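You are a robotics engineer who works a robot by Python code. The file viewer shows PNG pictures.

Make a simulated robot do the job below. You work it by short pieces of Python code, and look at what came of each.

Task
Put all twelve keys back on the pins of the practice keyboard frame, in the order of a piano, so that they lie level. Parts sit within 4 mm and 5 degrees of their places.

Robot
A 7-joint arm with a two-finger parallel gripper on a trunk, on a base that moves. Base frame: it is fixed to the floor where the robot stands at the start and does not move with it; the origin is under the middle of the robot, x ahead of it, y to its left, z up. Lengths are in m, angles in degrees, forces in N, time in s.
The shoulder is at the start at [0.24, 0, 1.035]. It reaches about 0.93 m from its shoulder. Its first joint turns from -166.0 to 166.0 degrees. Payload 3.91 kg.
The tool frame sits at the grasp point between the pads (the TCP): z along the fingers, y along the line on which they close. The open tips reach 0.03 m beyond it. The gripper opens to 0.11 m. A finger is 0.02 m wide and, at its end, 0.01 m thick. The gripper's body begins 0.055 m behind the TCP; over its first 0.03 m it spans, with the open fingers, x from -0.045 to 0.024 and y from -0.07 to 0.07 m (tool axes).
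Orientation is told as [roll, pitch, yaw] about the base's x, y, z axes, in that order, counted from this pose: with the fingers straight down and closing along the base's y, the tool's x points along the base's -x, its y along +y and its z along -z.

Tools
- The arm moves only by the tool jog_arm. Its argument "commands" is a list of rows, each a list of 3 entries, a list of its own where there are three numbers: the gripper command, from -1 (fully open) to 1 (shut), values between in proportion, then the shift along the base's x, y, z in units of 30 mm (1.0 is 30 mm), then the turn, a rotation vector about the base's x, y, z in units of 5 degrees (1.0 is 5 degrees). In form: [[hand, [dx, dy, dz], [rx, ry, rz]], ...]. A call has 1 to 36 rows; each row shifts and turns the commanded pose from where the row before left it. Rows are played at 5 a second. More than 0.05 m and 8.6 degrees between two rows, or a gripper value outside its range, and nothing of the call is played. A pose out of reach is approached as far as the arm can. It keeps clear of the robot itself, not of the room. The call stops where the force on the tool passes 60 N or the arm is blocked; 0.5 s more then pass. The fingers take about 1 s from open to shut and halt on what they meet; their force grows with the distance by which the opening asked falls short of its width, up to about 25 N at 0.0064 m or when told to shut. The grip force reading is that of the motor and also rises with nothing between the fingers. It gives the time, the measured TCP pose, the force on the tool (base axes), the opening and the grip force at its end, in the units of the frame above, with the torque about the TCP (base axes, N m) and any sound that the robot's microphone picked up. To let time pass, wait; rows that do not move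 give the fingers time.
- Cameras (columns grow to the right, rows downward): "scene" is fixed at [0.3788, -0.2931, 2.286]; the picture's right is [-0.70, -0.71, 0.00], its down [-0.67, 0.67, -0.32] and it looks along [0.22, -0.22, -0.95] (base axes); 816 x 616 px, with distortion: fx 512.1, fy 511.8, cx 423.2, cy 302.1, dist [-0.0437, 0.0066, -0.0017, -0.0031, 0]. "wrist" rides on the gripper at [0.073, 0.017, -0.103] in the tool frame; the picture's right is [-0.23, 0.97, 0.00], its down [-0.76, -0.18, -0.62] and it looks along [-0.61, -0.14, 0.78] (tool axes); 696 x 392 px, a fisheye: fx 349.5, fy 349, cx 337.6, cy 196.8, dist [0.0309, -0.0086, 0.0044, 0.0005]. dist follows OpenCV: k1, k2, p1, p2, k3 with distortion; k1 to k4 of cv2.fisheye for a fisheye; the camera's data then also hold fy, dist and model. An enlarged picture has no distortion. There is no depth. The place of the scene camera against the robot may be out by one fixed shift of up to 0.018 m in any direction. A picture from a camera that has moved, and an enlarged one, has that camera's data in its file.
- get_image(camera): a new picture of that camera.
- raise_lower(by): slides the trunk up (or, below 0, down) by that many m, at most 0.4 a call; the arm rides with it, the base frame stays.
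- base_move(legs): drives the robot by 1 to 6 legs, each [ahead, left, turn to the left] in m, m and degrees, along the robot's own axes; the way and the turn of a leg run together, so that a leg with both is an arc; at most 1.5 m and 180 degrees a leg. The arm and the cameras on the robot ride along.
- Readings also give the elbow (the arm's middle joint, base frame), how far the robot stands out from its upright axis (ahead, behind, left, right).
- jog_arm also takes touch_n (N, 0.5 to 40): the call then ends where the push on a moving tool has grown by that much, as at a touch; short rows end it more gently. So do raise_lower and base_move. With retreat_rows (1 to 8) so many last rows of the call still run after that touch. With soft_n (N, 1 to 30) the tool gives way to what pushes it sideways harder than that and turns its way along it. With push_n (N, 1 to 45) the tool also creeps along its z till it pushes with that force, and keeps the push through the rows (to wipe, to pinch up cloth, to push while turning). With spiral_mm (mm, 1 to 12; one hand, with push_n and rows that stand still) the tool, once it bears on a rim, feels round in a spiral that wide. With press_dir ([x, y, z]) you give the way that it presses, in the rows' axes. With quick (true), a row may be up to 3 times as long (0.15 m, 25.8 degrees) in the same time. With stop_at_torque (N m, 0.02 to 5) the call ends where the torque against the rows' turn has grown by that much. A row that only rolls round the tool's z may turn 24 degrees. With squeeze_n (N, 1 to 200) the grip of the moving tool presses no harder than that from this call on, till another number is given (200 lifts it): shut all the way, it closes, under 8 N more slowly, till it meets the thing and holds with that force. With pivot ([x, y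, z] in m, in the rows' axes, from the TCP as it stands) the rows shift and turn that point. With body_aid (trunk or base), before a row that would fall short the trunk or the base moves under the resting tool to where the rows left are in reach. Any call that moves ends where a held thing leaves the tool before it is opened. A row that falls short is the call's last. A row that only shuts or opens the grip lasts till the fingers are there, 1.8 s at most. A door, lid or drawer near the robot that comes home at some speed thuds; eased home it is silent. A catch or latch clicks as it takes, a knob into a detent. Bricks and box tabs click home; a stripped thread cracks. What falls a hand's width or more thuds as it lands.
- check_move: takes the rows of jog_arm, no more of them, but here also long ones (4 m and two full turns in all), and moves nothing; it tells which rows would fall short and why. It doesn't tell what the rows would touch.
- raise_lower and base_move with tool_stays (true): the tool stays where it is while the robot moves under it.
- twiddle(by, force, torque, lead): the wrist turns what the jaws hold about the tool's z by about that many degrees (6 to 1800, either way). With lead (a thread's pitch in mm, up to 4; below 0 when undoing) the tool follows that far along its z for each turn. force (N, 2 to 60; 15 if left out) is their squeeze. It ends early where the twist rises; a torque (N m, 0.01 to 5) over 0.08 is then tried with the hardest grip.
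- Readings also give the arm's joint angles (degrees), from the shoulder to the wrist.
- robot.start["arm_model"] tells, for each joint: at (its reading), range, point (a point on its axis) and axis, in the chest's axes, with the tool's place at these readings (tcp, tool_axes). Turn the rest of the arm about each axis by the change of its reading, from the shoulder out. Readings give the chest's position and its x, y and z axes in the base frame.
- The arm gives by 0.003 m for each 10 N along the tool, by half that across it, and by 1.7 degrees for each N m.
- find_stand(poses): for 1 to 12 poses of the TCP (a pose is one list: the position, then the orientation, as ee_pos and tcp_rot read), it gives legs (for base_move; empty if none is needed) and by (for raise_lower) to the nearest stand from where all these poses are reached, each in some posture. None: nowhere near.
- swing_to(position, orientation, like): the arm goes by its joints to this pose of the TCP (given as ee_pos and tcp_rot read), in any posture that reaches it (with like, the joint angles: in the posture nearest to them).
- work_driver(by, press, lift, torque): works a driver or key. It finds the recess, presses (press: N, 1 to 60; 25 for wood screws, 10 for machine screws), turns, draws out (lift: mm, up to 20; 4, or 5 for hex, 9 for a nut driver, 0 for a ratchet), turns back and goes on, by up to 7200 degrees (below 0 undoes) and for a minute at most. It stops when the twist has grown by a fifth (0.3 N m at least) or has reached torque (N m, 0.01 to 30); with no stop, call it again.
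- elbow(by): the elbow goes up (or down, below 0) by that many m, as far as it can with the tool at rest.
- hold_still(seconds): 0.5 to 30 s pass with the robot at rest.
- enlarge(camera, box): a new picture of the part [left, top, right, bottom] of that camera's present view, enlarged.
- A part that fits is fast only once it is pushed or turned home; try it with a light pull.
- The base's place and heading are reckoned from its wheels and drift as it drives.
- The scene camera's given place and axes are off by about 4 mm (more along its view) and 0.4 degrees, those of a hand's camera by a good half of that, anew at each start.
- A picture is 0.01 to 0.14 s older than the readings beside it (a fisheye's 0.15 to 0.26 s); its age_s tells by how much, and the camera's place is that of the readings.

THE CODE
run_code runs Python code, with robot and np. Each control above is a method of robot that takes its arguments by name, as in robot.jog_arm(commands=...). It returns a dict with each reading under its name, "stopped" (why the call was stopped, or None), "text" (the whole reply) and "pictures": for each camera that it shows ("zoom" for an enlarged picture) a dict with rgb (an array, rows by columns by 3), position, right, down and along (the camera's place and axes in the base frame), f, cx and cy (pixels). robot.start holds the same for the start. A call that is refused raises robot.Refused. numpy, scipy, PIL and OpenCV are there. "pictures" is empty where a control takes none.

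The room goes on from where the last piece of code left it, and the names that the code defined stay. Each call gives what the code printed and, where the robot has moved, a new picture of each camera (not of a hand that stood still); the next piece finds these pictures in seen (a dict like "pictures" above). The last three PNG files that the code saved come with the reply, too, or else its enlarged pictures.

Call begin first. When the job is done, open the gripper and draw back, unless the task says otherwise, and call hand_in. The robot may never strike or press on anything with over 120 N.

Request:
begin()

```text
The code runs in /workdir/runs/start0.
time_s: 0.0
ee_pos: [0.5052, -0.2316, 1.0923]
tcp_rot: [0.0, 0.0, -0.3]
contact_force: [-0.2, -0.1, 0.1]
moment: [-0.04, 0.02, 0.0]
gripper_width: 0.11
finger_force: 0.0
joint angles: [102.0, 104.3, -55.5, 116.6, 120.3, -112.3, 25.3]
elbow: [0.1973, -0.3427, 1.1422]
trunk travel left (down, up): [-0.55, 0.132]
robot x, y, heading: [0.0007, 0.0009, 0.1]
stands out: [0.553, 0.34, 0.34, 0.415]
chest position: [0.1406, -0.0009, 1.0354]
chest axes: [[1.0, 0.0, 0.0], [0.0, 1.0, 0.0], [0.0, 0.0, 1.0]]
at 0 s; pictures: scene, wrist
```

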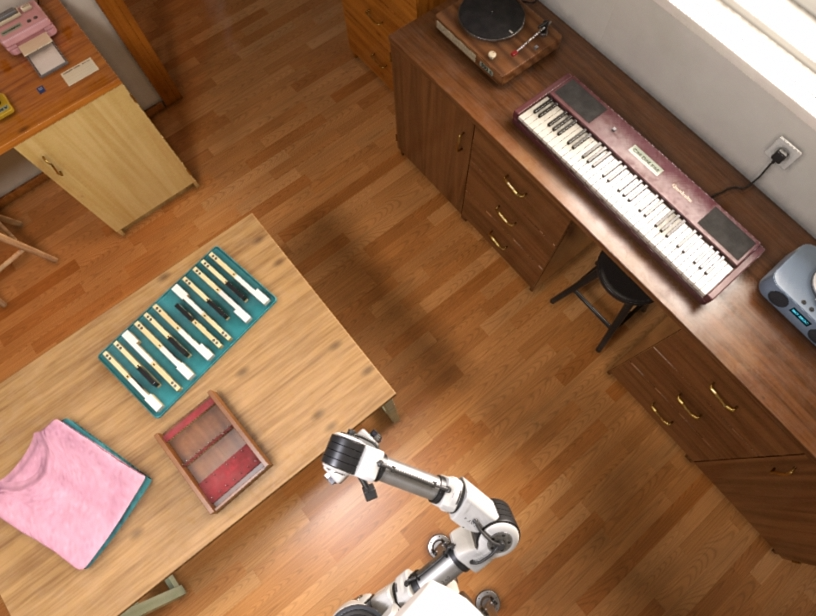

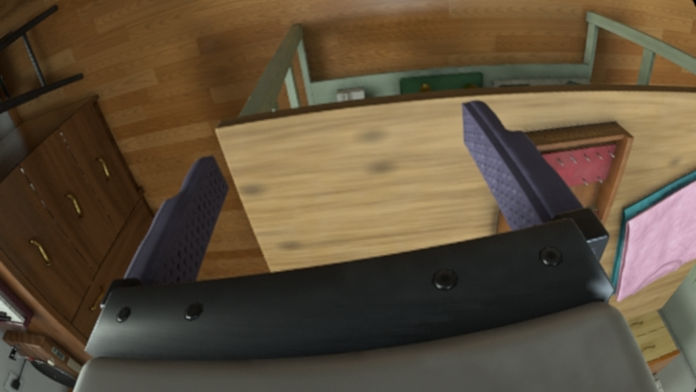

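```python
print(robot.start.keys())
print(robot.start['arm_model'])
for k,v in robot.start['pictures'].items(): print(k,{a:b for a,b in v.items() if a!='rgb'})
from PIL import Image
r=robot.enlarge(camera='scene',box=[90,235,290,425]); Image.fromarray(r['pictures']['zoom']['rgb']).save('a.png'); z1=r['pictures']['zoom']
print({a:b for a,b in z1.items() if a!='rgb'}, z1['rgb'].shape)
r=robot.enlarge(camera='scene',box=[145,380,285,520]); Image.fromarray(r['pictures']['zoom']['rgb']).save('b.png'); z2=r['pictures']['zoom']
```

```text
dict_keys(['stopped', 'text', 'time_s', 'ee_pos', 'tcp_rot', 'contact_force', 'moment', 'gripper_width', 'finger_force', 'joint angles', 'elbow', 'trunk travel left (down, up)', 'robot x, y, heading', 'stands out', 'chest position', 'chest axes', 'pictures', 'arm_model'])
{'at': [102.02, 104.32, -55.5, 116.56, 120.28, -112.29, 25.27], 'range': [[-164.0, 164.0], [-66.0, 124.0], [-147.0, 147.0], [2.0, 147.0], [-164.0, 164.0], [-115.0, 115.0], [-172.0, 172.0]], 'point': [[0.1, 0.0, 0.1], [0.1, 0.0, 0.0], [0.0782, -0.1023, 0.0267], [0.0568, -0.3424, 0.1084], [0.1601, -0.3276, 0.1687], [0.365, -0.2315, 0.2618], [0.3651, -0.2314, 0.1918]], 'axis': [[0.0, 0.0, -1.0], [-0.9781, 0.2083, 0.0], [-0.2018, -0.9477, 0.2473], [-0.5116, 0.3173, 0.7985], [0.8373, 0.3927, 0.3804], [0.4245, -0.9054, 0.0004], [0.0012, 0.0001, -1.0]], 'slides': [False, False, False, False, False, False, False], 'tcp': [0.3653, -0.2314, 0.0568], 'tool_axes': [[-1.0, 0.0026, -0.0012], [0.0026, 1.0, 0.0001], [0.0012, 0.0001, -1.0]]}
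scene {'position': array([ 0.3788, -0.2931,  2.286 ]), 'right': array([-0.7048, -0.7094,  0.    ]), 'down': array([-0.6732,  0.6688, -0.3154]), 'along': array([ 0.2238, -0.2223, -0.9489]), 'f': 512.1, 'cx': 423.2, 'cy': 302.1, 'fy': 511.8, 'dist': array([-0.0437,  0.0066, -0.0017, -0.0031,  0.    ]), 'model': 'radial', 'age_s': 0.037}
wrist {'position': array([ 0.4339, -0.2134,  1.1947]), 'right': array([ 0.2303,  0.9731, -0.0012]), 'down': array([ 0.7601, -0.1791,  0.6247]), 'along': array([ 0.6077, -0.1447, -0.7809]), 'f': 349.5, 'cx': 337.6, 'cy': 196.8, 'fy': 349.0, 'dist': array([ 0.0309, -0.0086,  0.0044,  0.0005]), 'model': 'fisheye', 'age_s': 0.205}
{'position': array([ 0.3788, -0.2931,  2.286 ]), 'right': array([-0.7048, -0.7094,  0.    ]), 'down': array([-0.6732,  0.6688, -0.3154]), 'along': array([ 0.2238, -0.2223, -0.9489]), 'f': 1622.4, 'cx': 1154.6, 'cy': 214.3, 'age_s': 0.037} (612, 816, 3)
at 0 s; pictures: a.png, b.png
```

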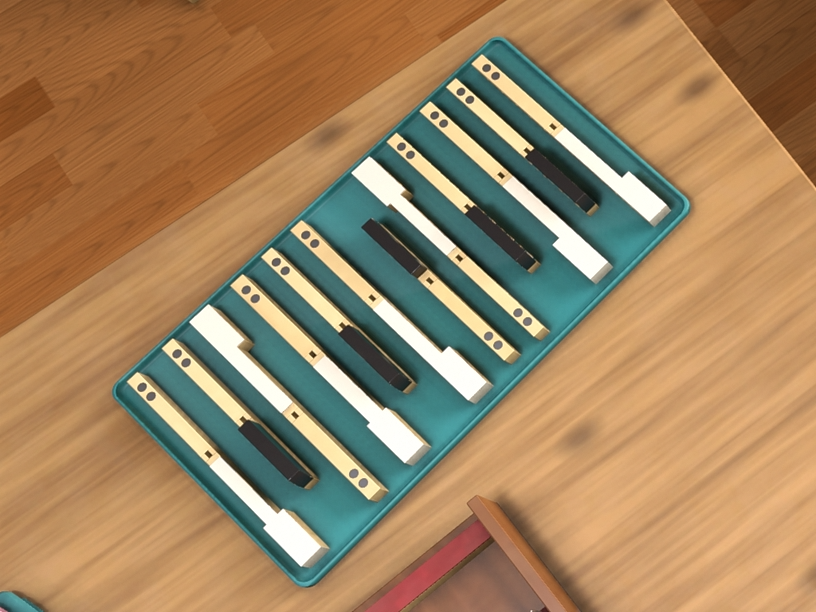

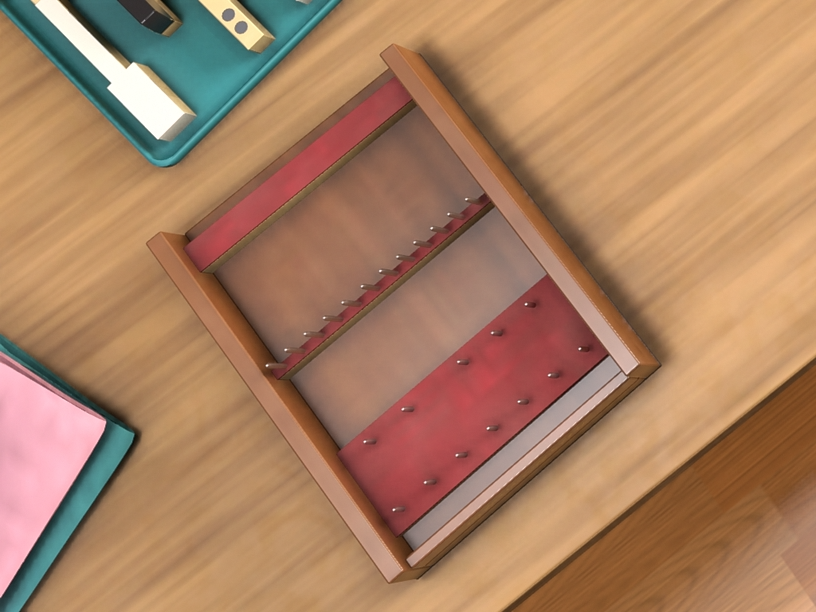

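```python
import cv2
from scipy.spatial.transform import Rotation as Rot
def camR(p): return np.array([p['right'],p['down'],p['along']],float)
def ray(p,uv):
    uv=np.array(uv,float).reshape(-1,1,2)
    K=np.array([[p['f'],0,p['cx']],[0,p.get('fy',p['f']),p['cy']],[0,0,1]])
    if 'dist' in p and p.get('model')=='fisheye':
        n=cv2.fisheye.undistortPoints(uv,K,np.array(p['dist'],float)).reshape(-1,2)
    elif 'dist' in p:
        n=cv2.undistortPoints(uv,K,np.array(p['dist'],float)).reshape(-1,2)
    else:
        n=(uv.reshape(-1,2)-[p['cx'],p['cy']])/p['f']
    d=np.c_[n,np.ones(len(n))]@camR(p)
    return d/np.linalg.norm(d,axis=1,keepdims=True)
def proj(p,X):
    X=np.array(X,float).reshape(-1,3)
    c=(X-p['position'])@camR(p).T
    K=np.array([[p['f'],0,p['cx']],[0,p.get('fy',p['f']),p['cy']],[0,0,1]])
    if 'dist' in p and p.get('model')=='fisheye':
        r=np.hypot(c[:,0],c[:,1]); th=np.arctan2(r,c[:,2]); k=p['dist']
        td=th*(1+k[0]*th**2+k[1]*th**4+k[2]*th**6+k[3]*th**8)
        s=td/np.maximum(r,1e-12)
        return np.c_[K[0,0]*c[:,0]*s+K[0,2],K[1,1]*c[:,1]*s+K[1,2]]
    elif 'dist' in p:
        return cv2.projectPoints(c,np.zeros(3),np.zeros(3),K,np.array(p['dist'],float))[0].reshape(-1,2)
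    return c[:,:2]/c[:,2:]*p['f']+[p['cx'],p['cy']]
def onz(p,uv,z):
    d=ray(p,uv); o=np.array(p['position'])
    return o+d*((z-o[2])/d[:,2])[:,None]
def tri(obs):
    A=np.zeros((3,3));b=np.zeros(3)
    for p,uv in obs:
        d=ray(p,uv)[0];M=np.eye(3)-np.outer(d,d);A+=M;b+=M@p['position']
    X=np.linalg.solve(A,b)
    return X,[np.round(proj(p,X)[0]-uv,1) for p,uv in obs]
np.set_printoptions(precision=4,suppress=True,linewidth=160)
S0=robot.start['pictures']['scene'];W0=robot.start['pictures']['wrist']
print(tri([(S0,(396,391)),(W0,(217,127))]))
print(tri([(z2,(416,569)),(W0,(632,136))]))
for z in (0.80,0.85,0.9):
    print(z, onz(z2,[(397,509),(584,348),(268,366),(468,199)],z+0.02), onz(z1,[(135,378),(310,565),(480,60),(660,220)],z+0.02))
```

```text
(array([ 0.5833, -0.3943,  0.8316]), [array([1.6, 0.4]), array([3. , 2.6])])
(array([0.6949, 0.1647, 0.8371]), [array([ -0.3, -11.3]), array([ 2.6, -3.4])])
0.8 [[0.7298 0.161  0.82  ]
 [0.7226 0.0164 0.82  ]
 [0.8569 0.1673 0.82  ]
 [0.8495 0.0116 0.82  ]] [[ 1.2739  0.1419  0.82  ]
 [ 1.0205  0.1272  0.82  ]
 [ 1.3055 -0.2786  0.82  ]
 [ 1.0521 -0.2988  0.82  ]]
0.85 [[0.7178 0.1455 0.87  ]
 [0.7108 0.0059 0.87  ]
 [0.8406 0.1516 0.87  ]
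 [0.8334 0.0012 0.87  ]] [[ 1.2434  0.1271  0.87  ]
 [ 0.9986  0.1128  0.87  ]
 [ 1.2739 -0.2791  0.87  ]
 [ 1.0291 -0.2986  0.87  ]]
0.9 [[ 0.7059  0.13    0.92  ]
 [ 0.6991 -0.0047  0.92  ]
 [ 0.8243  0.1359  0.92  ]
 [ 0.8173 -0.0092  0.92  ]] [[ 1.2128  0.1122  0.92  ]
 [ 0.9767  0.0985  0.92  ]
 [ 1.2423 -0.2796  0.92  ]
 [ 1.0061 -0.2984  0.92  ]]
at 0 s; pictures: none, as the robot has not moved
```

```python
print(onz(S0,[(393,421),(183,592)],0.0), onz(W0,[(297,25),(590,13)],0.0))
print('edge',onz(S0,[(396,391),(130,607),(252,213),(0,382)],0.83))
r=robot.enlarge(camera='wrist',box=[240,0,696,130]); Image.fromarray(r['pictures']['zoom']['rgb']).save('a.png')
r=robot.enlarge(camera='scene',box=[300,400,560,616]); Image.fromarray(r['pictures']['zoom']['rgb']).save('b.png')
r=robot.find_stand(poses=[[1.14,0.12,0.85,0,0,0],[1.16,-0.29,0.85,0,0,0],[0.8,0.16,0.87,0,0,0],[0.8,0.0,0.87,0,0,0]]);print(r['text'])
r=robot.find_stand(poses=[[1.14,0.12,0.85,0,0,0],[0.8,0.16,0.87,0,0,0],[0.8,0.0,0.87,0,0,0]]);print(r['text'])
```

```text
[[ 0.6213 -0.348   0.    ]
 [ 0.7222  0.7256  0.    ]] [[ 0.6188 -0.3974  0.    ]
 [ 0.7209  0.6894  0.    ]]
edge [[ 0.5877 -0.3921  0.83  ]
 [ 0.6642  0.476   0.83  ]
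 [ 1.3192 -0.4581  0.83  ]
 [ 1.4133  0.4126  0.83  ]]
legs: [[0.375, -0.075, 0.0], [0.0, 0.0, -15.0]]
by: -0.1
legs: [[0.3, 0.075, 0.0]]
by: 0.0
at 0 s; pictures: scene, wrist, a.png, b.png
```

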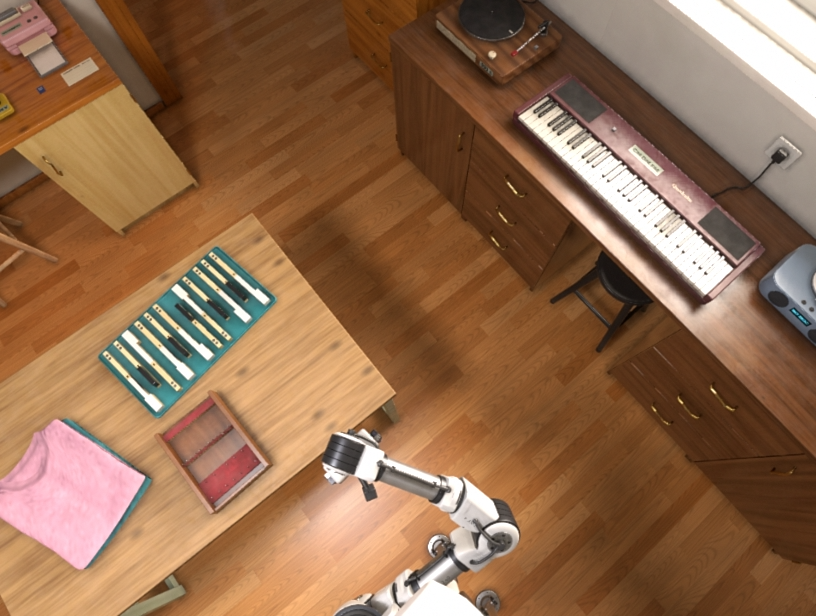

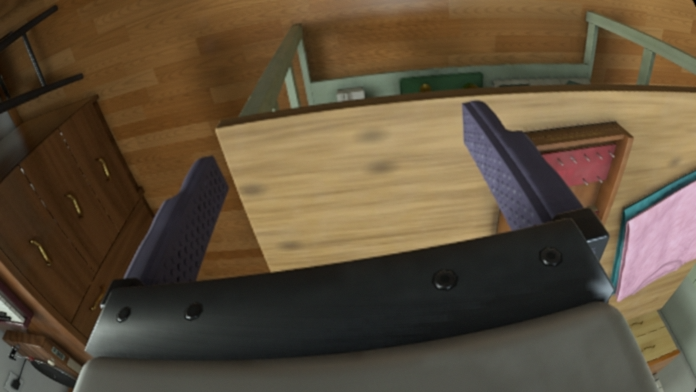

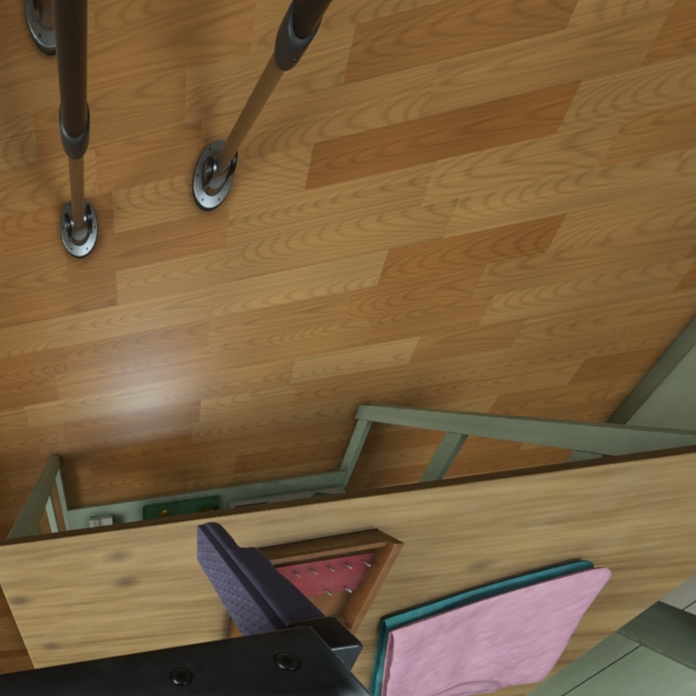

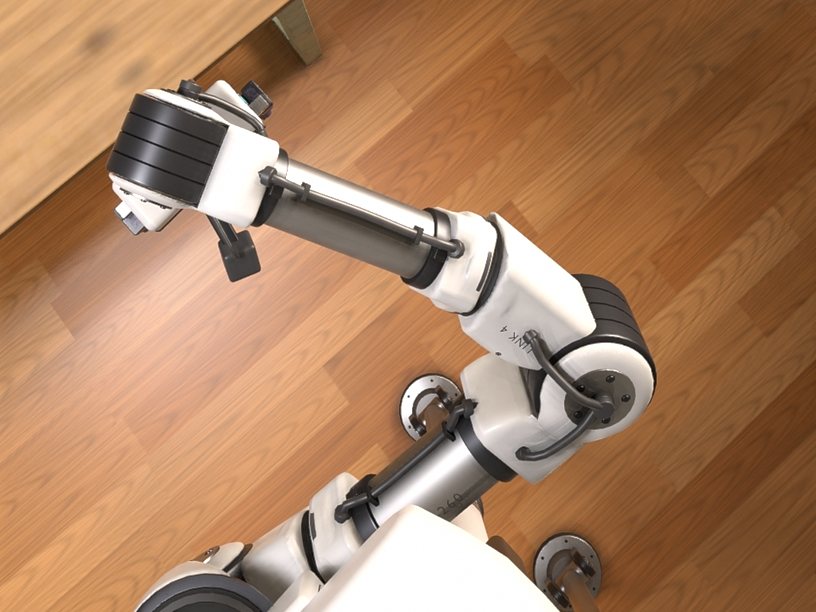

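```python
R0=np.diag([-1.,1,-1])
def rpy2R(r): return Rot.from_euler('xyz',r,degrees=True).as_matrix()@R0
def R2rpy(R): return Rot.from_matrix(R@R0).as_euler('xyz',degrees=True)
class St: pass
st=St(); st.r=robot.start; st.g=-1.0
def upd(r):
    st.r=r; return r
def pose(): return np.array(st.r['ee_pos'],float), rpy2R(st.r['tcp_rot'])
def rows_between(p0,Ra,p1,Rb,g,step=0.03,astep=6,nmin=1):
    d=np.array(p1,float)-p0; rv=Rot.from_matrix(Rb@Ra.T).as_rotvec(degrees=True)
    n=max(nmin,int(np.ceil(np.linalg.norm(d)/step)),int(np.ceil(np.linalg.norm(rv)/astep)))
    return [[float(g),list(map(float,d/n/0.03)),list(map(float,rv/n/5))] for i in range(n)]
def brief(r=None):
    r=r or st.r
    print('t',r['time_s'],'p',r['ee_pos'],'rot',r['tcp_rot'],'F',r['contact_force'],'M',r['moment'],'w',r['gripper_width'],'ff',r['finger_force'],'stop',r['stopped'])
def move(p=None,rpy=None,g=None,step=0.03,astep=6,R=None,quiet=False,**kw):
    p0,Ra=pose()
    if g is not None: st.g=g
    p1=p0 if p is None else np.array(p,float)
    Rb=R if R is not None else (Ra if rpy is None else rpy2R(rpy))
    rows=rows_between(p0,Ra,p1,Rb,st.g,step,astep)
    while rows:
        r=upd(robot.jog_arm(commands=rows[:36],**kw)); rows=rows[36:]
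        if r['stopped']: break
    if not quiet or r['stopped']: brief()
    return r
def save(p,name): Image.fromarray(p['rgb']).save(name)
def zoom(cam,box,name=None):
    z=robot.enlarge(camera=cam,box=[int(round(b)) for b in box])['pictures']['zoom']
    if name: save(z,name)
    return z
p0,Ra=pose()
print(robot.check_move(commands=rows_between(p0,Ra,[0.55,-0.23,1.12],rpy2R([0,50,0]),-1))['text'])
```

```text
would fall short: row 3, 4, 5, 6, 7, 8, 9 (row 3: the arm would meet the robot's body; short by 0.006 m and 6.0 degrees; another posture of the arm reaches the last pose; with body_aid the robot looks for a place from which the rows are in reach)
at 0 s; pictures: scene, wrist
```

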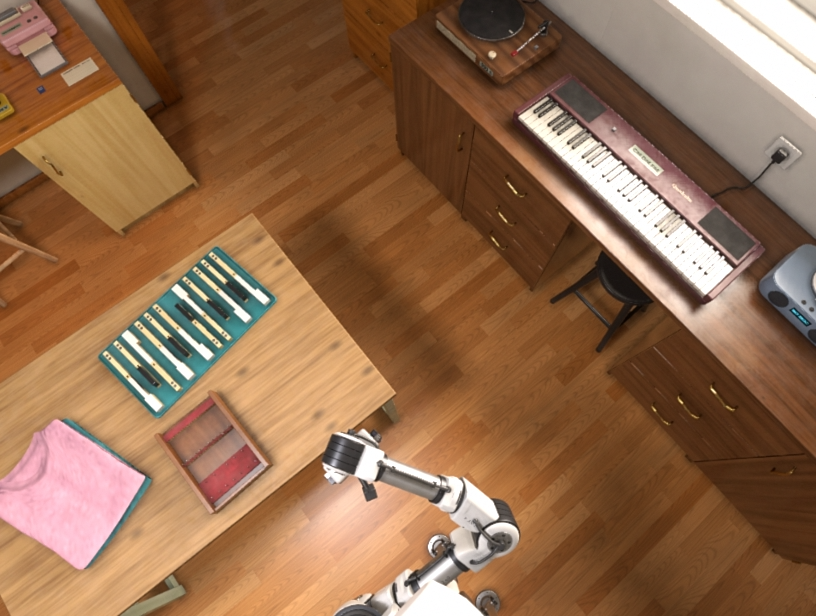

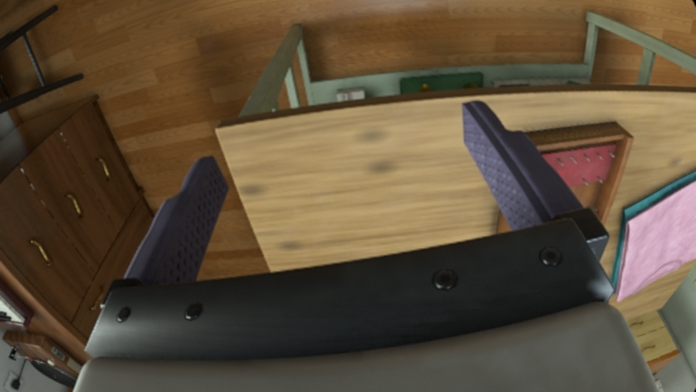

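```python
AM=robot.start['arm_model']
def fk(q):
    T=np.eye(4)
    for i in range(7):
        a=np.array(AM['axis'][i]);a=a/np.linalg.norm(a);p=np.array(AM['point'][i])
        Rm=Rot.from_rotvec(a*np.radians(q[i]-AM['at'][i])).as_matrix()
        M=np.eye(4);M[:3,:3]=Rm;M[:3,3]=p-Rm@p;T=T@M
    return T[:3,:3]@np.array(AM['tcp'])+T[:3,3], T[:3,:3]@np.array(AM['tool_axes']).T
print(fk(AM['at']))
p0,Ra=pose()
print(robot.check_move(commands=rows_between(p0,Ra,[0.62,-0.15,1.09],rpy2R([0,0,100]),-1))['text'])
print(robot.check_move(commands=rows_between(p0,Ra,[0.62,-0.15,1.09],rpy2R([0,0,-100]),-1))['text'])
```

```text
(array([ 0.3653, -0.2314,  0.0568]), array([[-1.    ,  0.0026,  0.0012],
       [ 0.0026,  1.    ,  0.0001],
       [-0.0012,  0.0001, -1.    ]]))
every row is in reach
every row is in reach
at 0 s; pictures: scene, wrist
```

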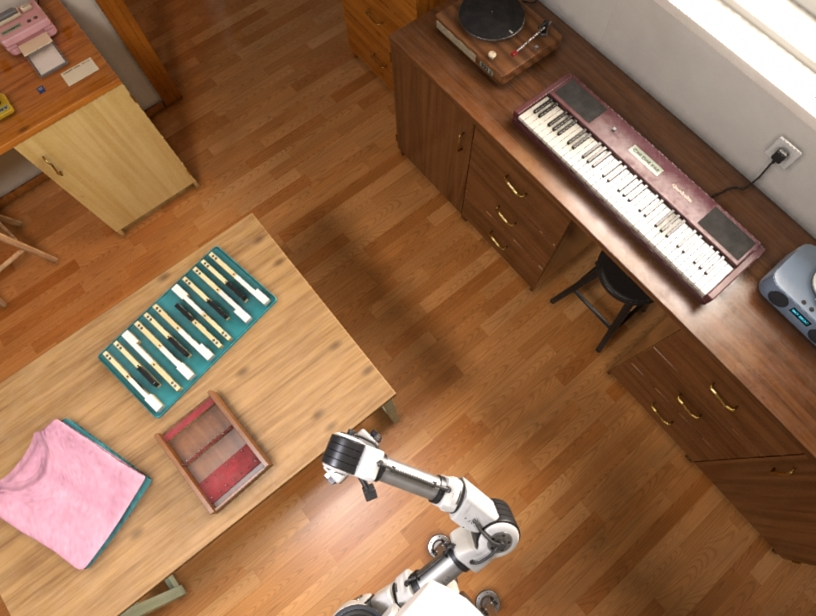

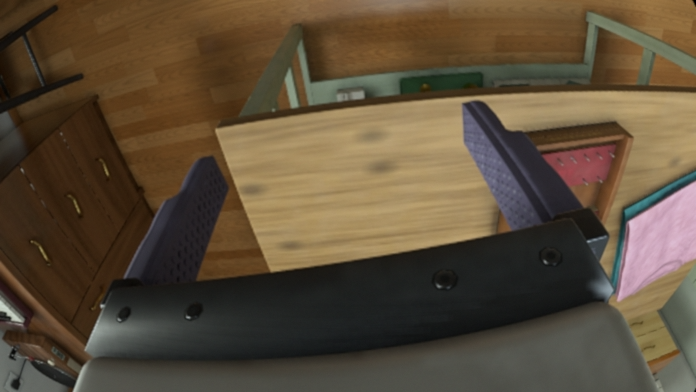

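```python
r=move([0.58,-0.22,1.09],[0,0,100]); print(r['text'])
z=zoom('wrist',[400,0,696,300],'a.png')
```

```text
t 3.9 p [0.5792, -0.2191, 1.0913] rot [0.1, -0.2, 100.4] F [0.3, -1.0, 0.3] M [0.04, -0.04, -0.01] w 0.11 ff 0.1 stop None
time_s: 3.9
ee_pos: [0.5792, -0.2191, 1.0913]
tcp_rot: [0.1, -0.2, 100.4]
contact_force: [0.3, -1.0, 0.3]
moment: [0.04, -0.04, -0.01]
gripper_width: 0.11
finger_force: 0.1
joint angles: [91.7, 109.3, -63.1, 107.8, 118.1, -107.8, -75.1]
elbow: [0.2598, -0.334, 1.1684]
joints allow a turn about the tool's z of: [10.0, -100.0]
trunk travel left (down, up): [-0.55, 0.132]
robot x, y, heading: [0.0007, 0.0009, 0.1]
stands out: [0.651, 0.34, 0.34, 0.408]
chest position: [0.1405, -0.0008, 1.0356]
chest axes: [[1.0, 0.0, 0.0001], [0.0, 1.0, 0.0], [-0.0001, 0.0, 1.0]]
at 4 s; pictures: scene, wrist, a.png
```

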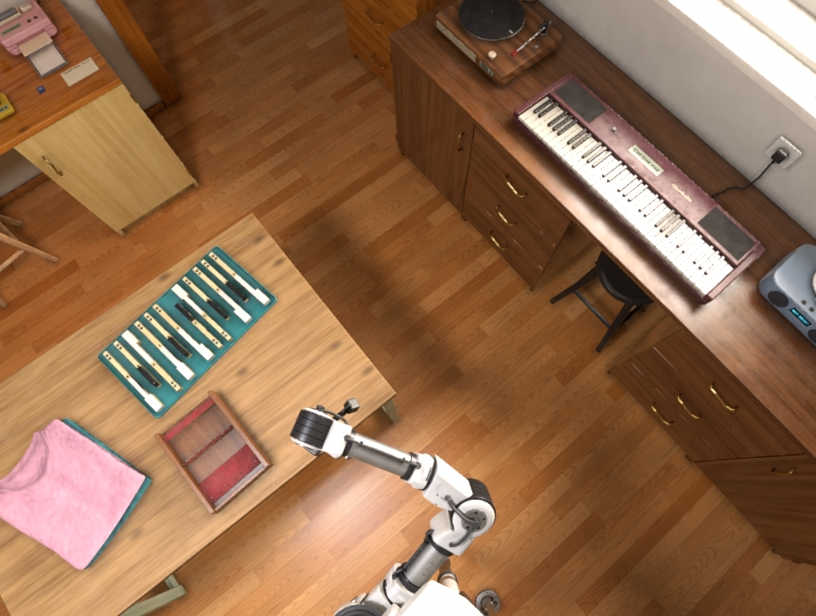

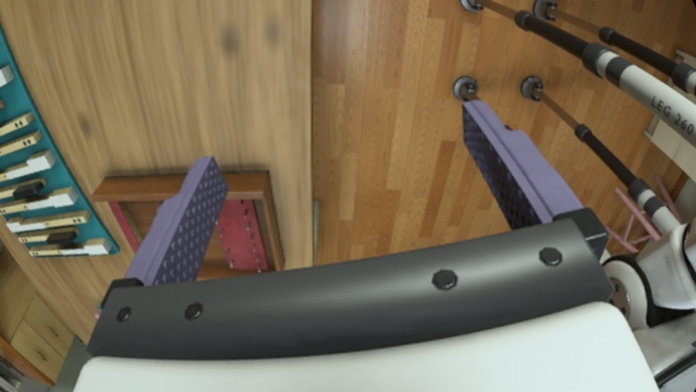

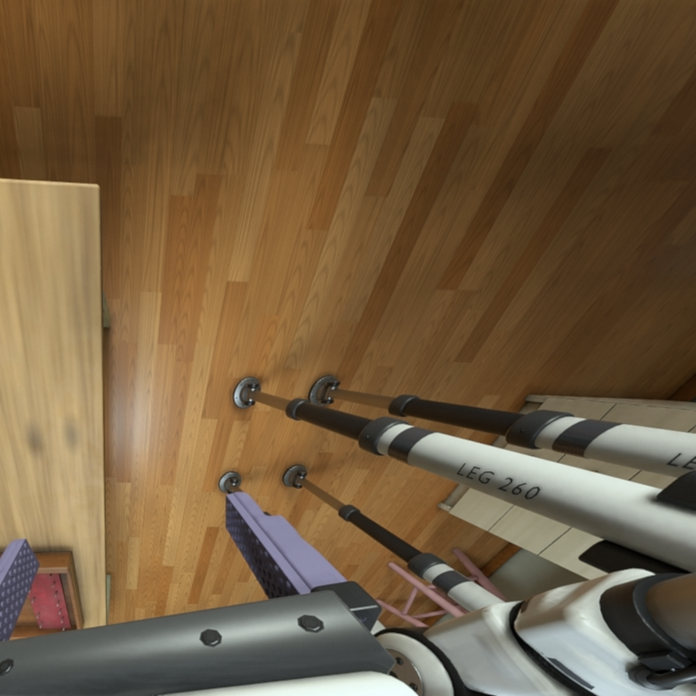

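```python
print(onz(z,[(247,392),(324,391),(230,483),(294,476)],0.0))
print(onz(z,[(99,184),(105,600)],0.83))
from scipy.optimize import least_squares
lo=np.array(AM['range'])[:,0];hi=np.array(AM['range'])[:,1]
def ik(p,R,q0,chest):
    def f(q):
        a,b=fk(q); return np.r_[(a+chest-p)*1000,Rot.from_matrix(b@R.T).as_rotvec(degrees=True)*3,(q-q0)*1e-3]
    s=least_squares(f,np.clip(q0,lo+1,hi-1),bounds=(lo,hi)); return s.x,np.linalg.norm(s.fun[:6])
q0=np.array(st.r['joint angles'])
for bx,by_ in ((0.27,-0.05),(0.30,-0.08),(0.33,-0.08)):
  for dz in (0,0.1):
    ch=np.array([0.14+bx,by_,1.035+dz]); print(bx,by_,dz)
    for p in ([1.14,0.12,0.86],[1.17,-0.29,0.86],[0.80,0.15,0.88],[0.79,0.0,0.88]):
        q,e=ik(np.array(p),rpy2R([0,0,0]),q0,ch); print('  ',p,np.round(q),round(e,1))
```

```text
[[ 0.1233 -0.1718  0.    ]
 [-0.1627 -0.1613  0.    ]
 [ 0.118   0.1729  0.    ]
 [-0.1615  0.1547  0.    ]]
[[ 0.5916 -0.4037  0.83  ]
 [ 0.6308  0.0651  0.83  ]]
0.27 -0.05 0
   [1.14, 0.12, 0.86] [ 16.  94. -91.  62.  94. -91.  46.] 0.0
   [1.17, -0.29, 0.86] [ 39.  93. -90.  39.  92. -92.  -1.] 0.0
   [0.8, 0.15, 0.88] [ 32. 120. -94. 132. 111. -67.  94.] 0.0
   [0.79, 0.0, 0.88] [ 65. 124. -90. 144. 112. -63.  74.] 0.0
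0.27 -0.05 0.1
   [1.14, 0.12, 0.86] [ 16.  84. -91.  61.  85. -86.  46.] 0.0
   [1.17, -0.29, 0.86] [ 38.  85. -92.  37.  88. -85.  -2.] 0.0
   [0.8, 0.15, 0.88] [  33.   69.  -90.  132.   74. -104.   97.] 0.0
   [0.79, 0.0, 0.88] [  64.   69.  -94.  144.   74. -105.   78.] 0.0
0.3 -0.08 0
   [1.14, 0.12, 0.86] [ 16.  94. -91.  69.  94. -90.  53.] 0.0
   [1.17, -0.29, 0.86] [ 47.  93. -90.  58.  93. -91.  10.] 0.0
   [0.8, 0.15, 0.88] [ 26. 123. -96. 133. 112. -64. 101.] 0.0
   [0.79, 0.0, 0.88] [  51.   72.  -72.  147.   95. -115.   95.] 3.2
0.3 -0.08 0.1
   [1.14, 0.12, 0.86] [ 16.  83. -91.  68.  84. -87.  52.] 0.0
   [1.17, -0.29, 0.86] [ 47.  84. -92.  56.  86. -85.  10.] 0.0
   [0.8, 0.15, 0.88] [  26.   67.  -89.  133.   73. -106.  104.] 0.0
   [0.79, 0.0, 0.88] [  51.  108. -107.  147.   86.  -66.   94.] 3.2
0.33 -0.08 0
   [1.14, 0.12, 0.86] [ 20.  95. -91.  78.  95. -90.  58.] 0.0
   [1.17, -0.29, 0.86] [ 53.  94. -90.  68.  93. -91.  15.] 0.0
   [0.8, 0.15, 0.88] [ 25. 124. -94. 137. 112. -63. 106.] 0.0
   [0.79, 0.0, 0.88] [  49.   73.  -73.  147.  101. -115.   99.] 21.4
0.33 -0.08 0.1
   [1.14, 0.12, 0.86] [ 19.  82. -90.  77.  82. -88.  58.] 0.0
   [1.17, -0.29, 0.86] [ 53.  84. -92.  67.  85. -86.  14.] 0.0
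   [0.8, 0.15, 0.88] [  25.   64.  -89.  137.   72. -109.  109.] 0.0
   [0.79, 0.0, 0.88] [  51.   99. -105.  147.   88.  -76.   94.] 21.2
at 4 s; pictures: none, as the robot has not moved
```

```python
r=move([0.62,-0.10,1.07],[0,0,0])
r=upd(robot.base_move(legs=[[0.255,-0.09,0]])); print(r['text'])
```

```text
t 7.8 p [0.6201, -0.1001, 1.0677] rot [-0.2, 0.1, -0.2] F [0.5, 0.1, 0.0] M [0.02, -0.02, 0.0] w 0.11 ff 0.2 stop None
time_s: 9.9
ee_pos: [0.8748, -0.189, 1.0684]
tcp_rot: [-0.2, 0.1, -0.2]
contact_force: [-0.6, 0.0, -0.1]
moment: [-0.01, -0.01, -0.01]
gripper_width: 0.11
finger_force: 0.0
joint angles: [78.4, 114.1, -67.7, 112.3, 121.0, -99.7, 41.6]
elbow: [0.5901, -0.399, 1.1975]
trunk travel left (down, up): [-0.551, 0.131]
robot x, y, heading: [0.2536, -0.0898, 0.2]
stands out: [0.672, 0.34, 0.34, 0.387]
chest position: [0.3936, -0.0884, 1.0352]
chest axes: [[1.0, 0.001, -0.0002], [-0.001, 1.0, 0.0], [0.0002, 0.0, 1.0]]
at 10 s; pictures: scene, wrist
```

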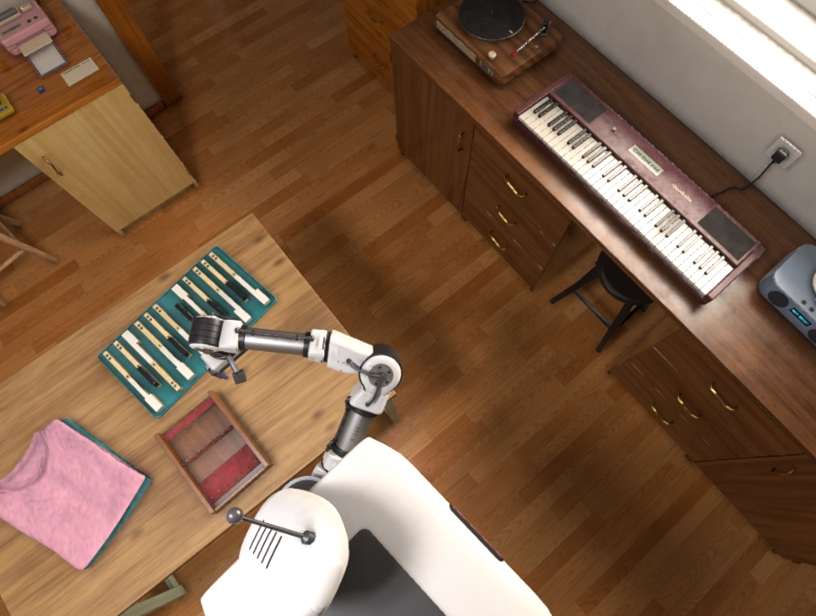

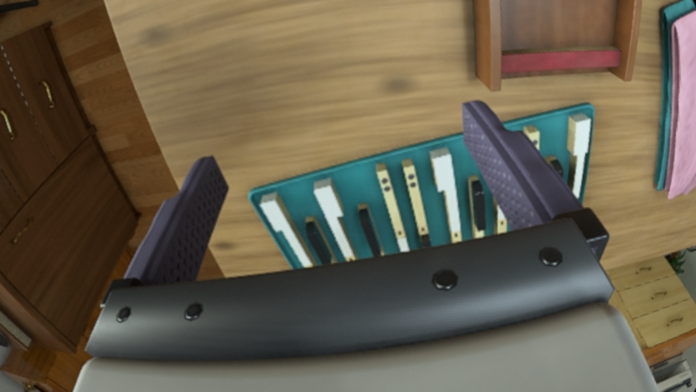

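```python
r=upd(robot.raise_lower(by=0.06,tool_stays=True)); brief()
p0,Ra=pose()
print(robot.check_move(commands=rows_between(p0,Ra,[0.82,0.07,1.0],rpy2R([0,15,0]),-1))['text'])
r=move([0.82,0.07,1.0],[0,15,0]); print(r['joint angles'],r['elbow'])
```

```text
t 11.4 p [0.8751, -0.1892, 1.068] rot [-0.2, 0.2, -0.2] F [-0.7, -0.3, -0.4] M [-0.02, 0.0, 0.0] w 0.11 ff 0.0 stop None
every row is in reach
t 13.8 p [0.8221, 0.0694, 0.9989] rot [-0.3, 14.8, 0.2] F [-0.1, 0.0, -0.1] M [0.01, -0.01, 0.0] w 0.11 ff 0.2 stop None
[39.3, 106.4, -83.1, 119.7, 122.2, -90.3, 80.6] [0.7849, -0.2823, 1.1994]
at 14 s; pictures: scene, wrist
```

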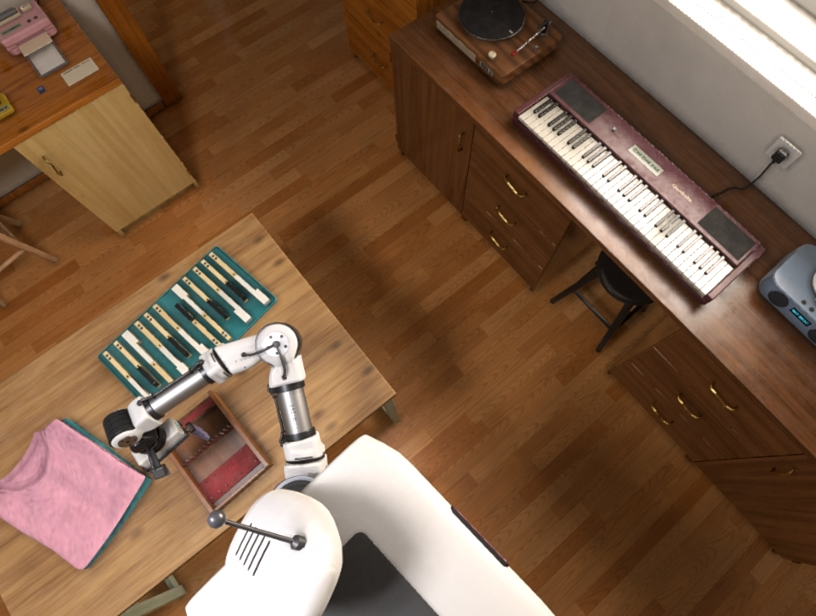

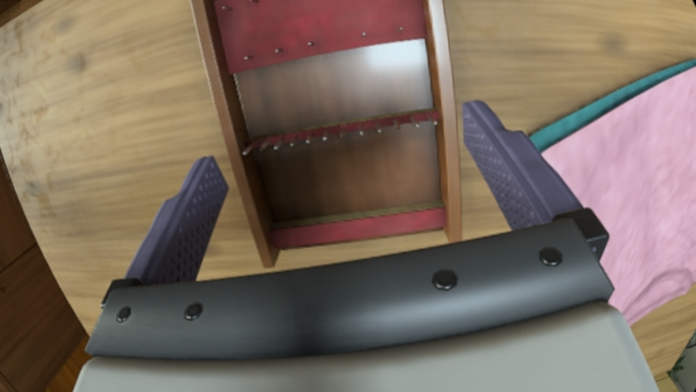

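```python
r=move([0.77,0.07,0.97],[0,15,0]); print(r['joint angles'],r['elbow'])
def wcam(): return st.r['pictures']['wrist'] if 'wrist' in st.r.get('pictures',{}) else upd(robot.get_image(camera='wrist'))['pictures']['wrist']
w=wcam()
print(w['position'])
views={}
def snap(name,box,fn=None):
    z=zoom('wrist',box,fn); z['tcp']=pose(); views[name]=z; return z
z=snap('f1',[170,0,490,300],'a.png')
print({a:b for a,b in z.items() if a!='rgb'})
```

```text
t 14.7 p [0.7683, 0.0688, 0.9715] rot [0.4, 15.1, -0.3] F [-0.1, -0.2, 0.4] M [0.03, -0.01, 0.03] w 0.11 ff 0.0 stop None
[41.2, 105.1, -84.5, 129.8, 120.3, -84.5, 87.5] [0.7787, -0.2906, 1.197]
[0.7245 0.0867 1.0898]
Traceback (most recent call last):
  File "code10", line 9, in <module>
    z=snap('f1',[170,0,490,300],'a.png')
  File "code10", line 8, in snap
    z=zoom('wrist',box,fn); z['tcp']=pose(); views[name]=z; return z
                                     ~~~~^^
  File "code4", line 9, in pose
    def pose(): return np.array(st.r['ee_pos'],float), rpy2R(st.r['tcp_rot'])
                                ~~~~^^^^^^^^^^
KeyError: 'ee_pos'
at 15 s; pictures: scene, wrist, a.png
```

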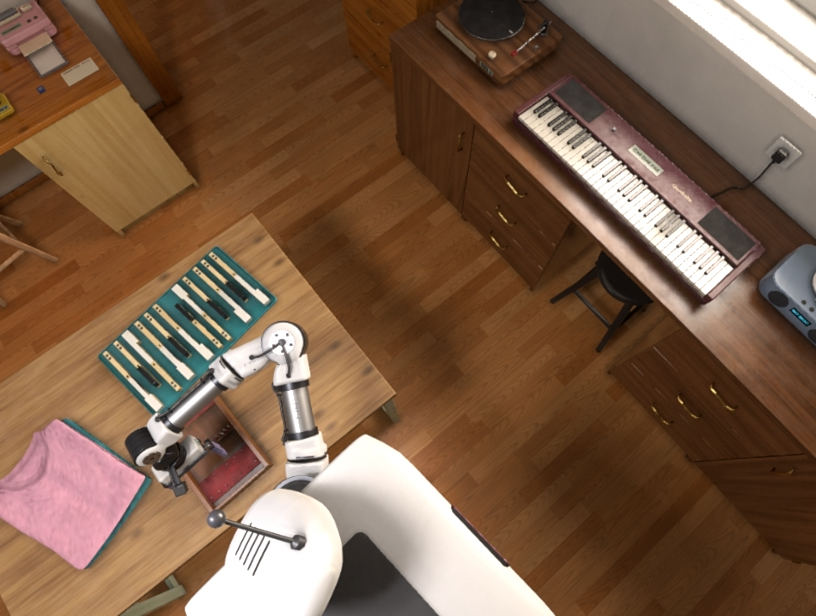

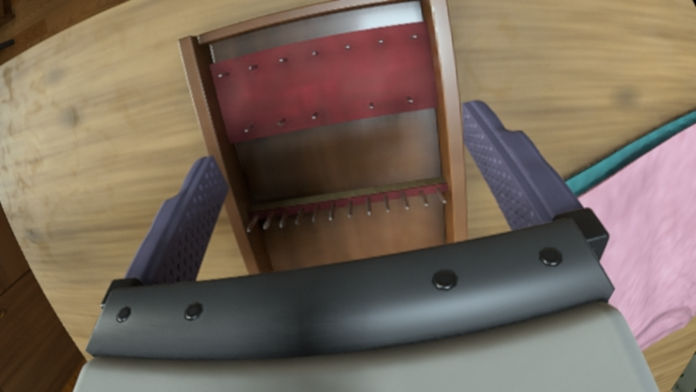

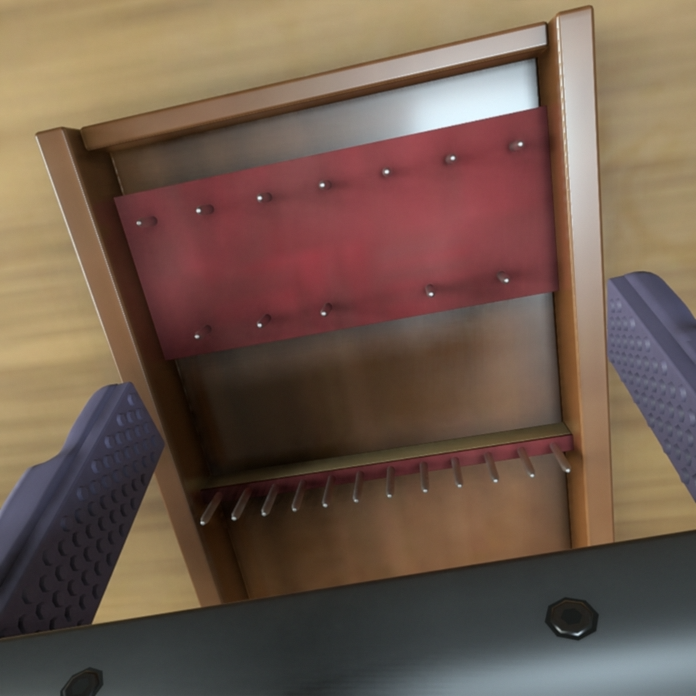

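```python
def upd(r):
    if 'ee_pos' in r: st.r=r
    return r
st.r=r
def wcam(): return robot.get_image(camera='wrist')['pictures']['wrist']
z=snap('f1',[170,0,490,300])
print({a:b for a,b in z.items() if a!='rgb'})
p0,Ra=pose()
print(robot.check_move(commands=rows_between(p0,Ra,[0.80,0.02,0.96],rpy2R([0,0,75]),-1))['text'])
r=move([0.80,0.02,0.96],[0,0,75]); print(r['joint angles'],r['elbow'])
z=snap('f2',[130,0,570,300],'a.png')
```

```text
{'position': array([0.7245, 0.0867, 1.0898]), 'right': array([ 0.225 ,  0.973 , -0.0524]), 'down': array([ 0.8973, -0.1858,  0.4006]), 'along': array([ 0.3799, -0.1371, -0.9148]), 'f': 634.0, 'cx': 367.0, 'cy': 459.7, 'age_s': 0.204, 'tcp': (array([0.7683, 0.0688, 0.9715]), array([[-0.9655,  0.0071, -0.2605],
       [ 0.0051,  1.    ,  0.0083],
       [ 0.2605,  0.0067, -0.9654]]))}
every row is in reach
t 18.4 p [0.7989, 0.0211, 0.9604] rot [0.0, 0.3, 75.2] F [-0.3, -0.2, 0.0] M [0.0, -0.01, -0.03] w 0.11 ff 0.2 stop None
[48.9, 95.5, -79.7, 136.8, 101.3, -93.2, 13.7] [0.7571, -0.3357, 1.1404]
at 18 s; pictures: scene, wrist, a.png
```

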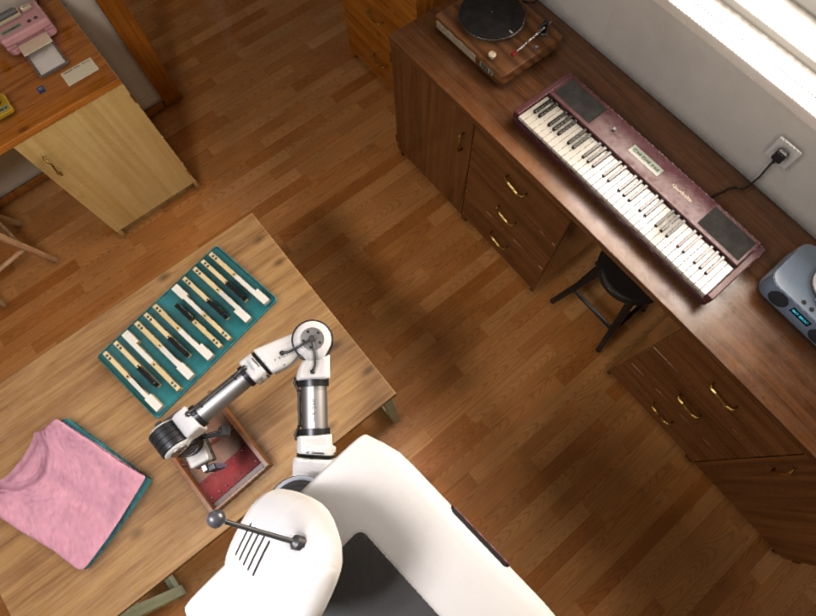

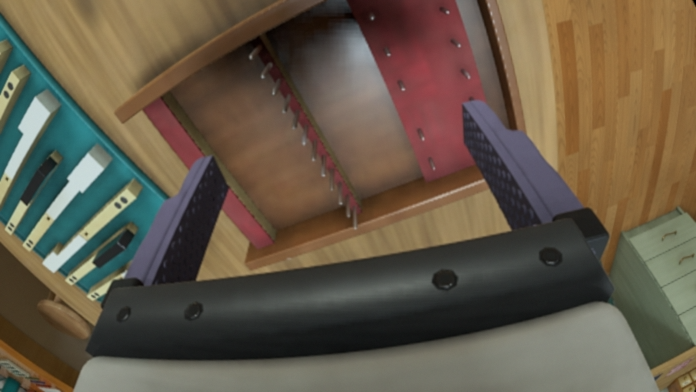

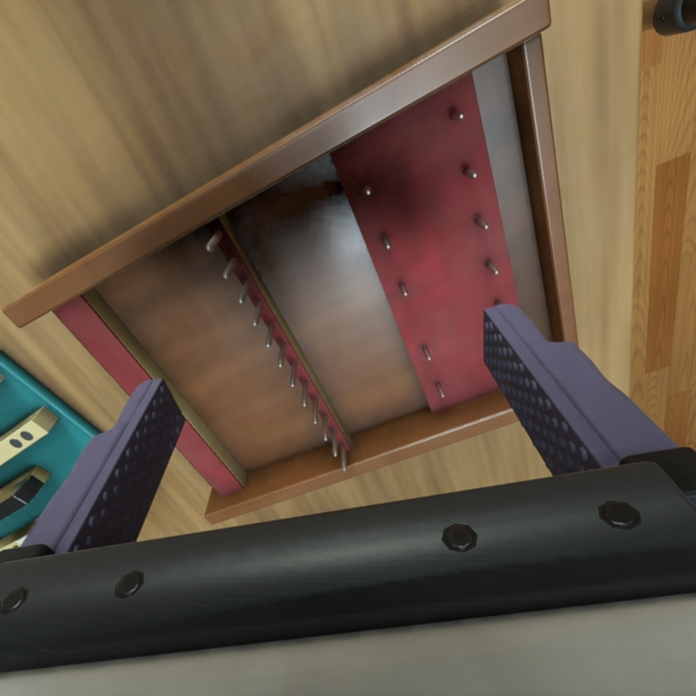

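```python
f1,f2=views['f1'],views['f2']
pairs={'balB':((203,522),(209,248)),'balC':((568,469),(344,468)),'fB':((139,222),(461,116)),'fA':((199,210),(474,176)),'fAs':((197,335),(368,192)),'fCs':((506,279),(442,394)),
'cheekRfront_out':((36,135),(547,-3)),'felt_R_back':((165,360),(331,153)),'felt_L_back':((556,292),(431,413)),'balB_base':((220,493),(218,233)),'balC_base':((553,446),(342,446)),'fCs_base':((501,275),(439,383))}
for k,(a,b) in pairs.items(): print(k,tri([(f1,a),(f2,b)]))
```

```text
balB (array([ 0.8324, -0.0198,  0.8643]), [array([0.6, 1.3]), array([ 1. , -1.1])])
balC (array([0.839 , 0.1282, 0.863 ]), [array([0.6, 1.6]), array([ 0.7, -0.7])])
fB (array([ 0.7166, -0.0106,  0.8451]), [array([1.6, 2.1]), array([ 1.9, -2. ])])
fA (array([0.7178, 0.0128, 0.8455]), [array([1.6, 2.3]), array([ 1.9, -1.8])])
fAs (array([ 0.7612, -0.0034,  0.8451]), [array([1.4, 2.2]), array([ 1.7, -1.8])])
fCs (array([0.7663, 0.1175, 0.8437]), [array([0.9, 2. ]), array([ 1.1, -0.9])])
cheekRfront_out (array([ 0.6834, -0.0304,  0.856 ]), [array([2.7, 2.9]), array([ 3.3, -3.5])])
felt_R_back (array([ 0.7695, -0.0234,  0.8361]), [array([1.2, 1.8]), array([ 1.5, -1.7])])
felt_L_back (array([0.7776, 0.1372, 0.8319]), [array([0.9, 2.2]), array([ 1.1, -0.9])])
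balB_base (array([ 0.8333, -0.0201,  0.8367]), [array([1. , 2.3]), array([ 1.6, -1.7])])
balC_base (array([0.8386, 0.1272, 0.8419]), [array([1.2, 3. ]), array([ 1.4, -1.4])])
fCs_base (array([0.7659, 0.1171, 0.8325]), [array([0.5, 1. ]), array([ 0.5, -0.5])])
at 18 s; pictures: none, as the robot has not moved
```

```python
p0,Ra=pose()
print(robot.check_move(commands=rows_between(p0,Ra,[1.03,0.02,0.99],rpy2R([0,5,0]),-1))['text'])
r=move([1.03,0.02,0.99],[0,5,0]); print(r['joint angles'],r['elbow'])
z=snap('t1',[170,0,490,300],'a.png')
```

```text
every row is in reach
t 21.4 p [1.0295, 0.0197, 0.989] rot [-0.1, 4.8, -0.3] F [-0.5, -0.6, 0.2] M [-0.04, 0.02, -0.01] w 0.11 ff 0.0 stop None
[33.2, 101.4, -87.3, 87.0, 105.0, -96.1, 54.9] [0.8107, -0.2514, 1.1677]
at 21 s; pictures: scene, wrist, a.png
```

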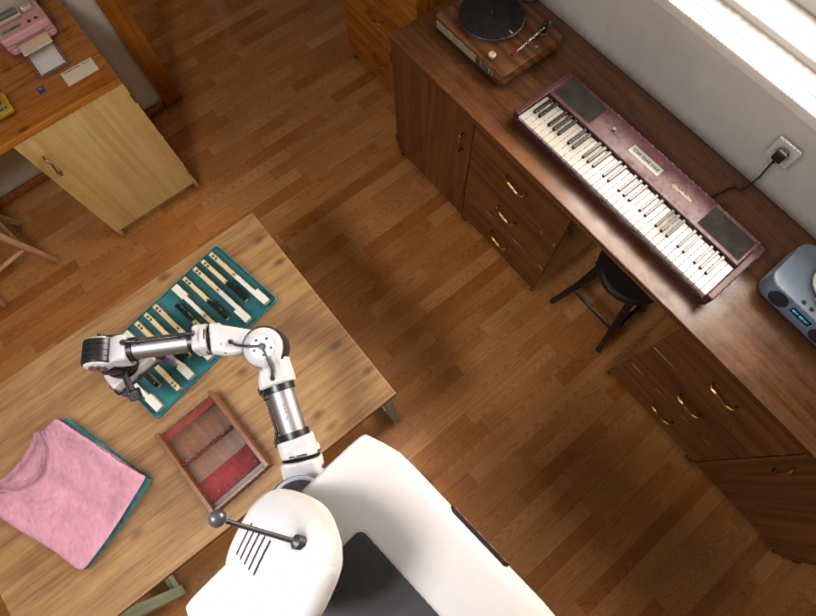

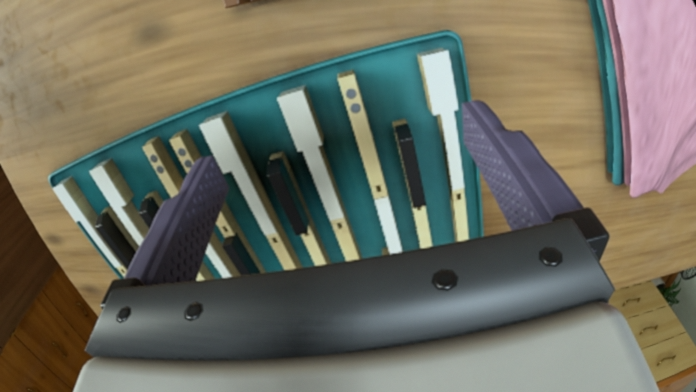

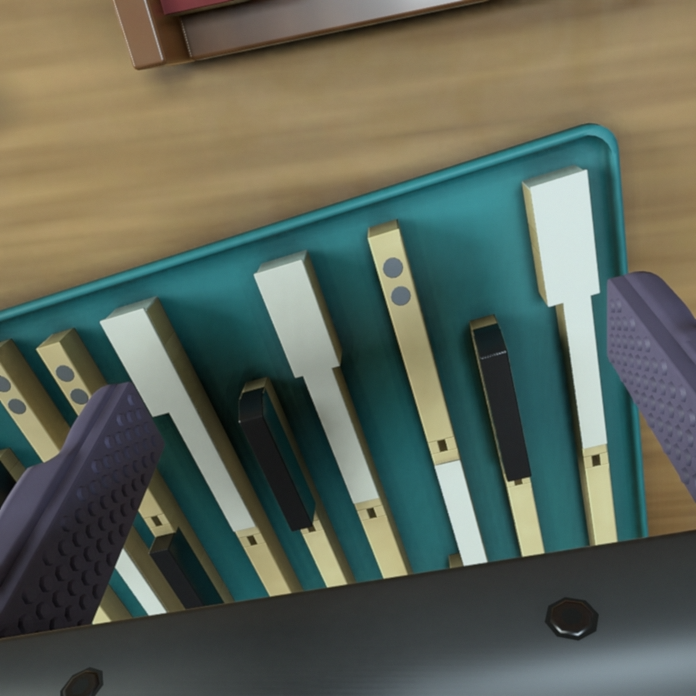

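```python
import time
def ortho(p,z,x0,x1,y0,y1,res=0.00025):
    xs=np.arange(x1,x0,-res);ys=np.arange(y1,y0,-res)
    X,Y=np.meshgrid(xs,ys,indexing='ij')
    uv=proj(p,np.c_[X.ravel(),Y.ravel(),np.full(X.size,z)]).reshape(X.shape+(2,)).astype(np.float32)
    return cv2.remap(p['rgb'],uv[...,0],uv[...,1],cv2.INTER_CUBIC)
t=time.time()
r=move([1.10,0.03,1.0],[0,12,0]); print(r['joint angles'],r['elbow'])
z=snap('t2',[170,0,490,300],'a.png')
r=move([1.10,-0.10,1.0],[0,12,0]); print(r['joint angles'],r['elbow'])
z=snap('t3',[170,0,490,300],'b.png')
r=move([1.10,-0.23,1.0],[0,12,0]); print(r['joint angles'],r['elbow'])
z=snap('t4',[170,0,490,300],'c.png')
print(time.time()-t)
```

```text
t 22.5 p [1.1023, 0.0304, 1.0002] rot [0.1, 12.1, 0.4] F [0.2, 0.0, -0.1] M [-0.01, -0.05, -0.02] w 0.11 ff 0.0 stop None
[18.3, 100.0, -89.6, 56.5, 106.1, -105.3, 39.8] [0.8431, -0.1642, 1.1592]
t 23.8 p [1.0979, -0.1008, 0.9986] rot [0.3, 11.9, 0.0] F [-0.4, 0.4, -0.2] M [-0.02, 0.02, 0.0] w 0.11 ff 0.0 stop None
[32.7, 100.0, -89.4, 62.2, 104.9, -105.4, 31.3] [0.8111, -0.2507, 1.1592]
t 25.4 p [1.1016, -0.2289, 1.0023] rot [-0.5, 12.0, -0.1] F [0.8, 0.4, 0.2] M [-0.01, 0.0, 0.0] w 0.11 ff 0.1 stop None
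[39.9, 100.6, -90.9, 54.9, 102.0, -106.9, 16.1] [0.7883, -0.2892, 1.1612]
6.528502941131592
at 25 s; pictures: scene, wrist, a.png, b.png, c.png
```

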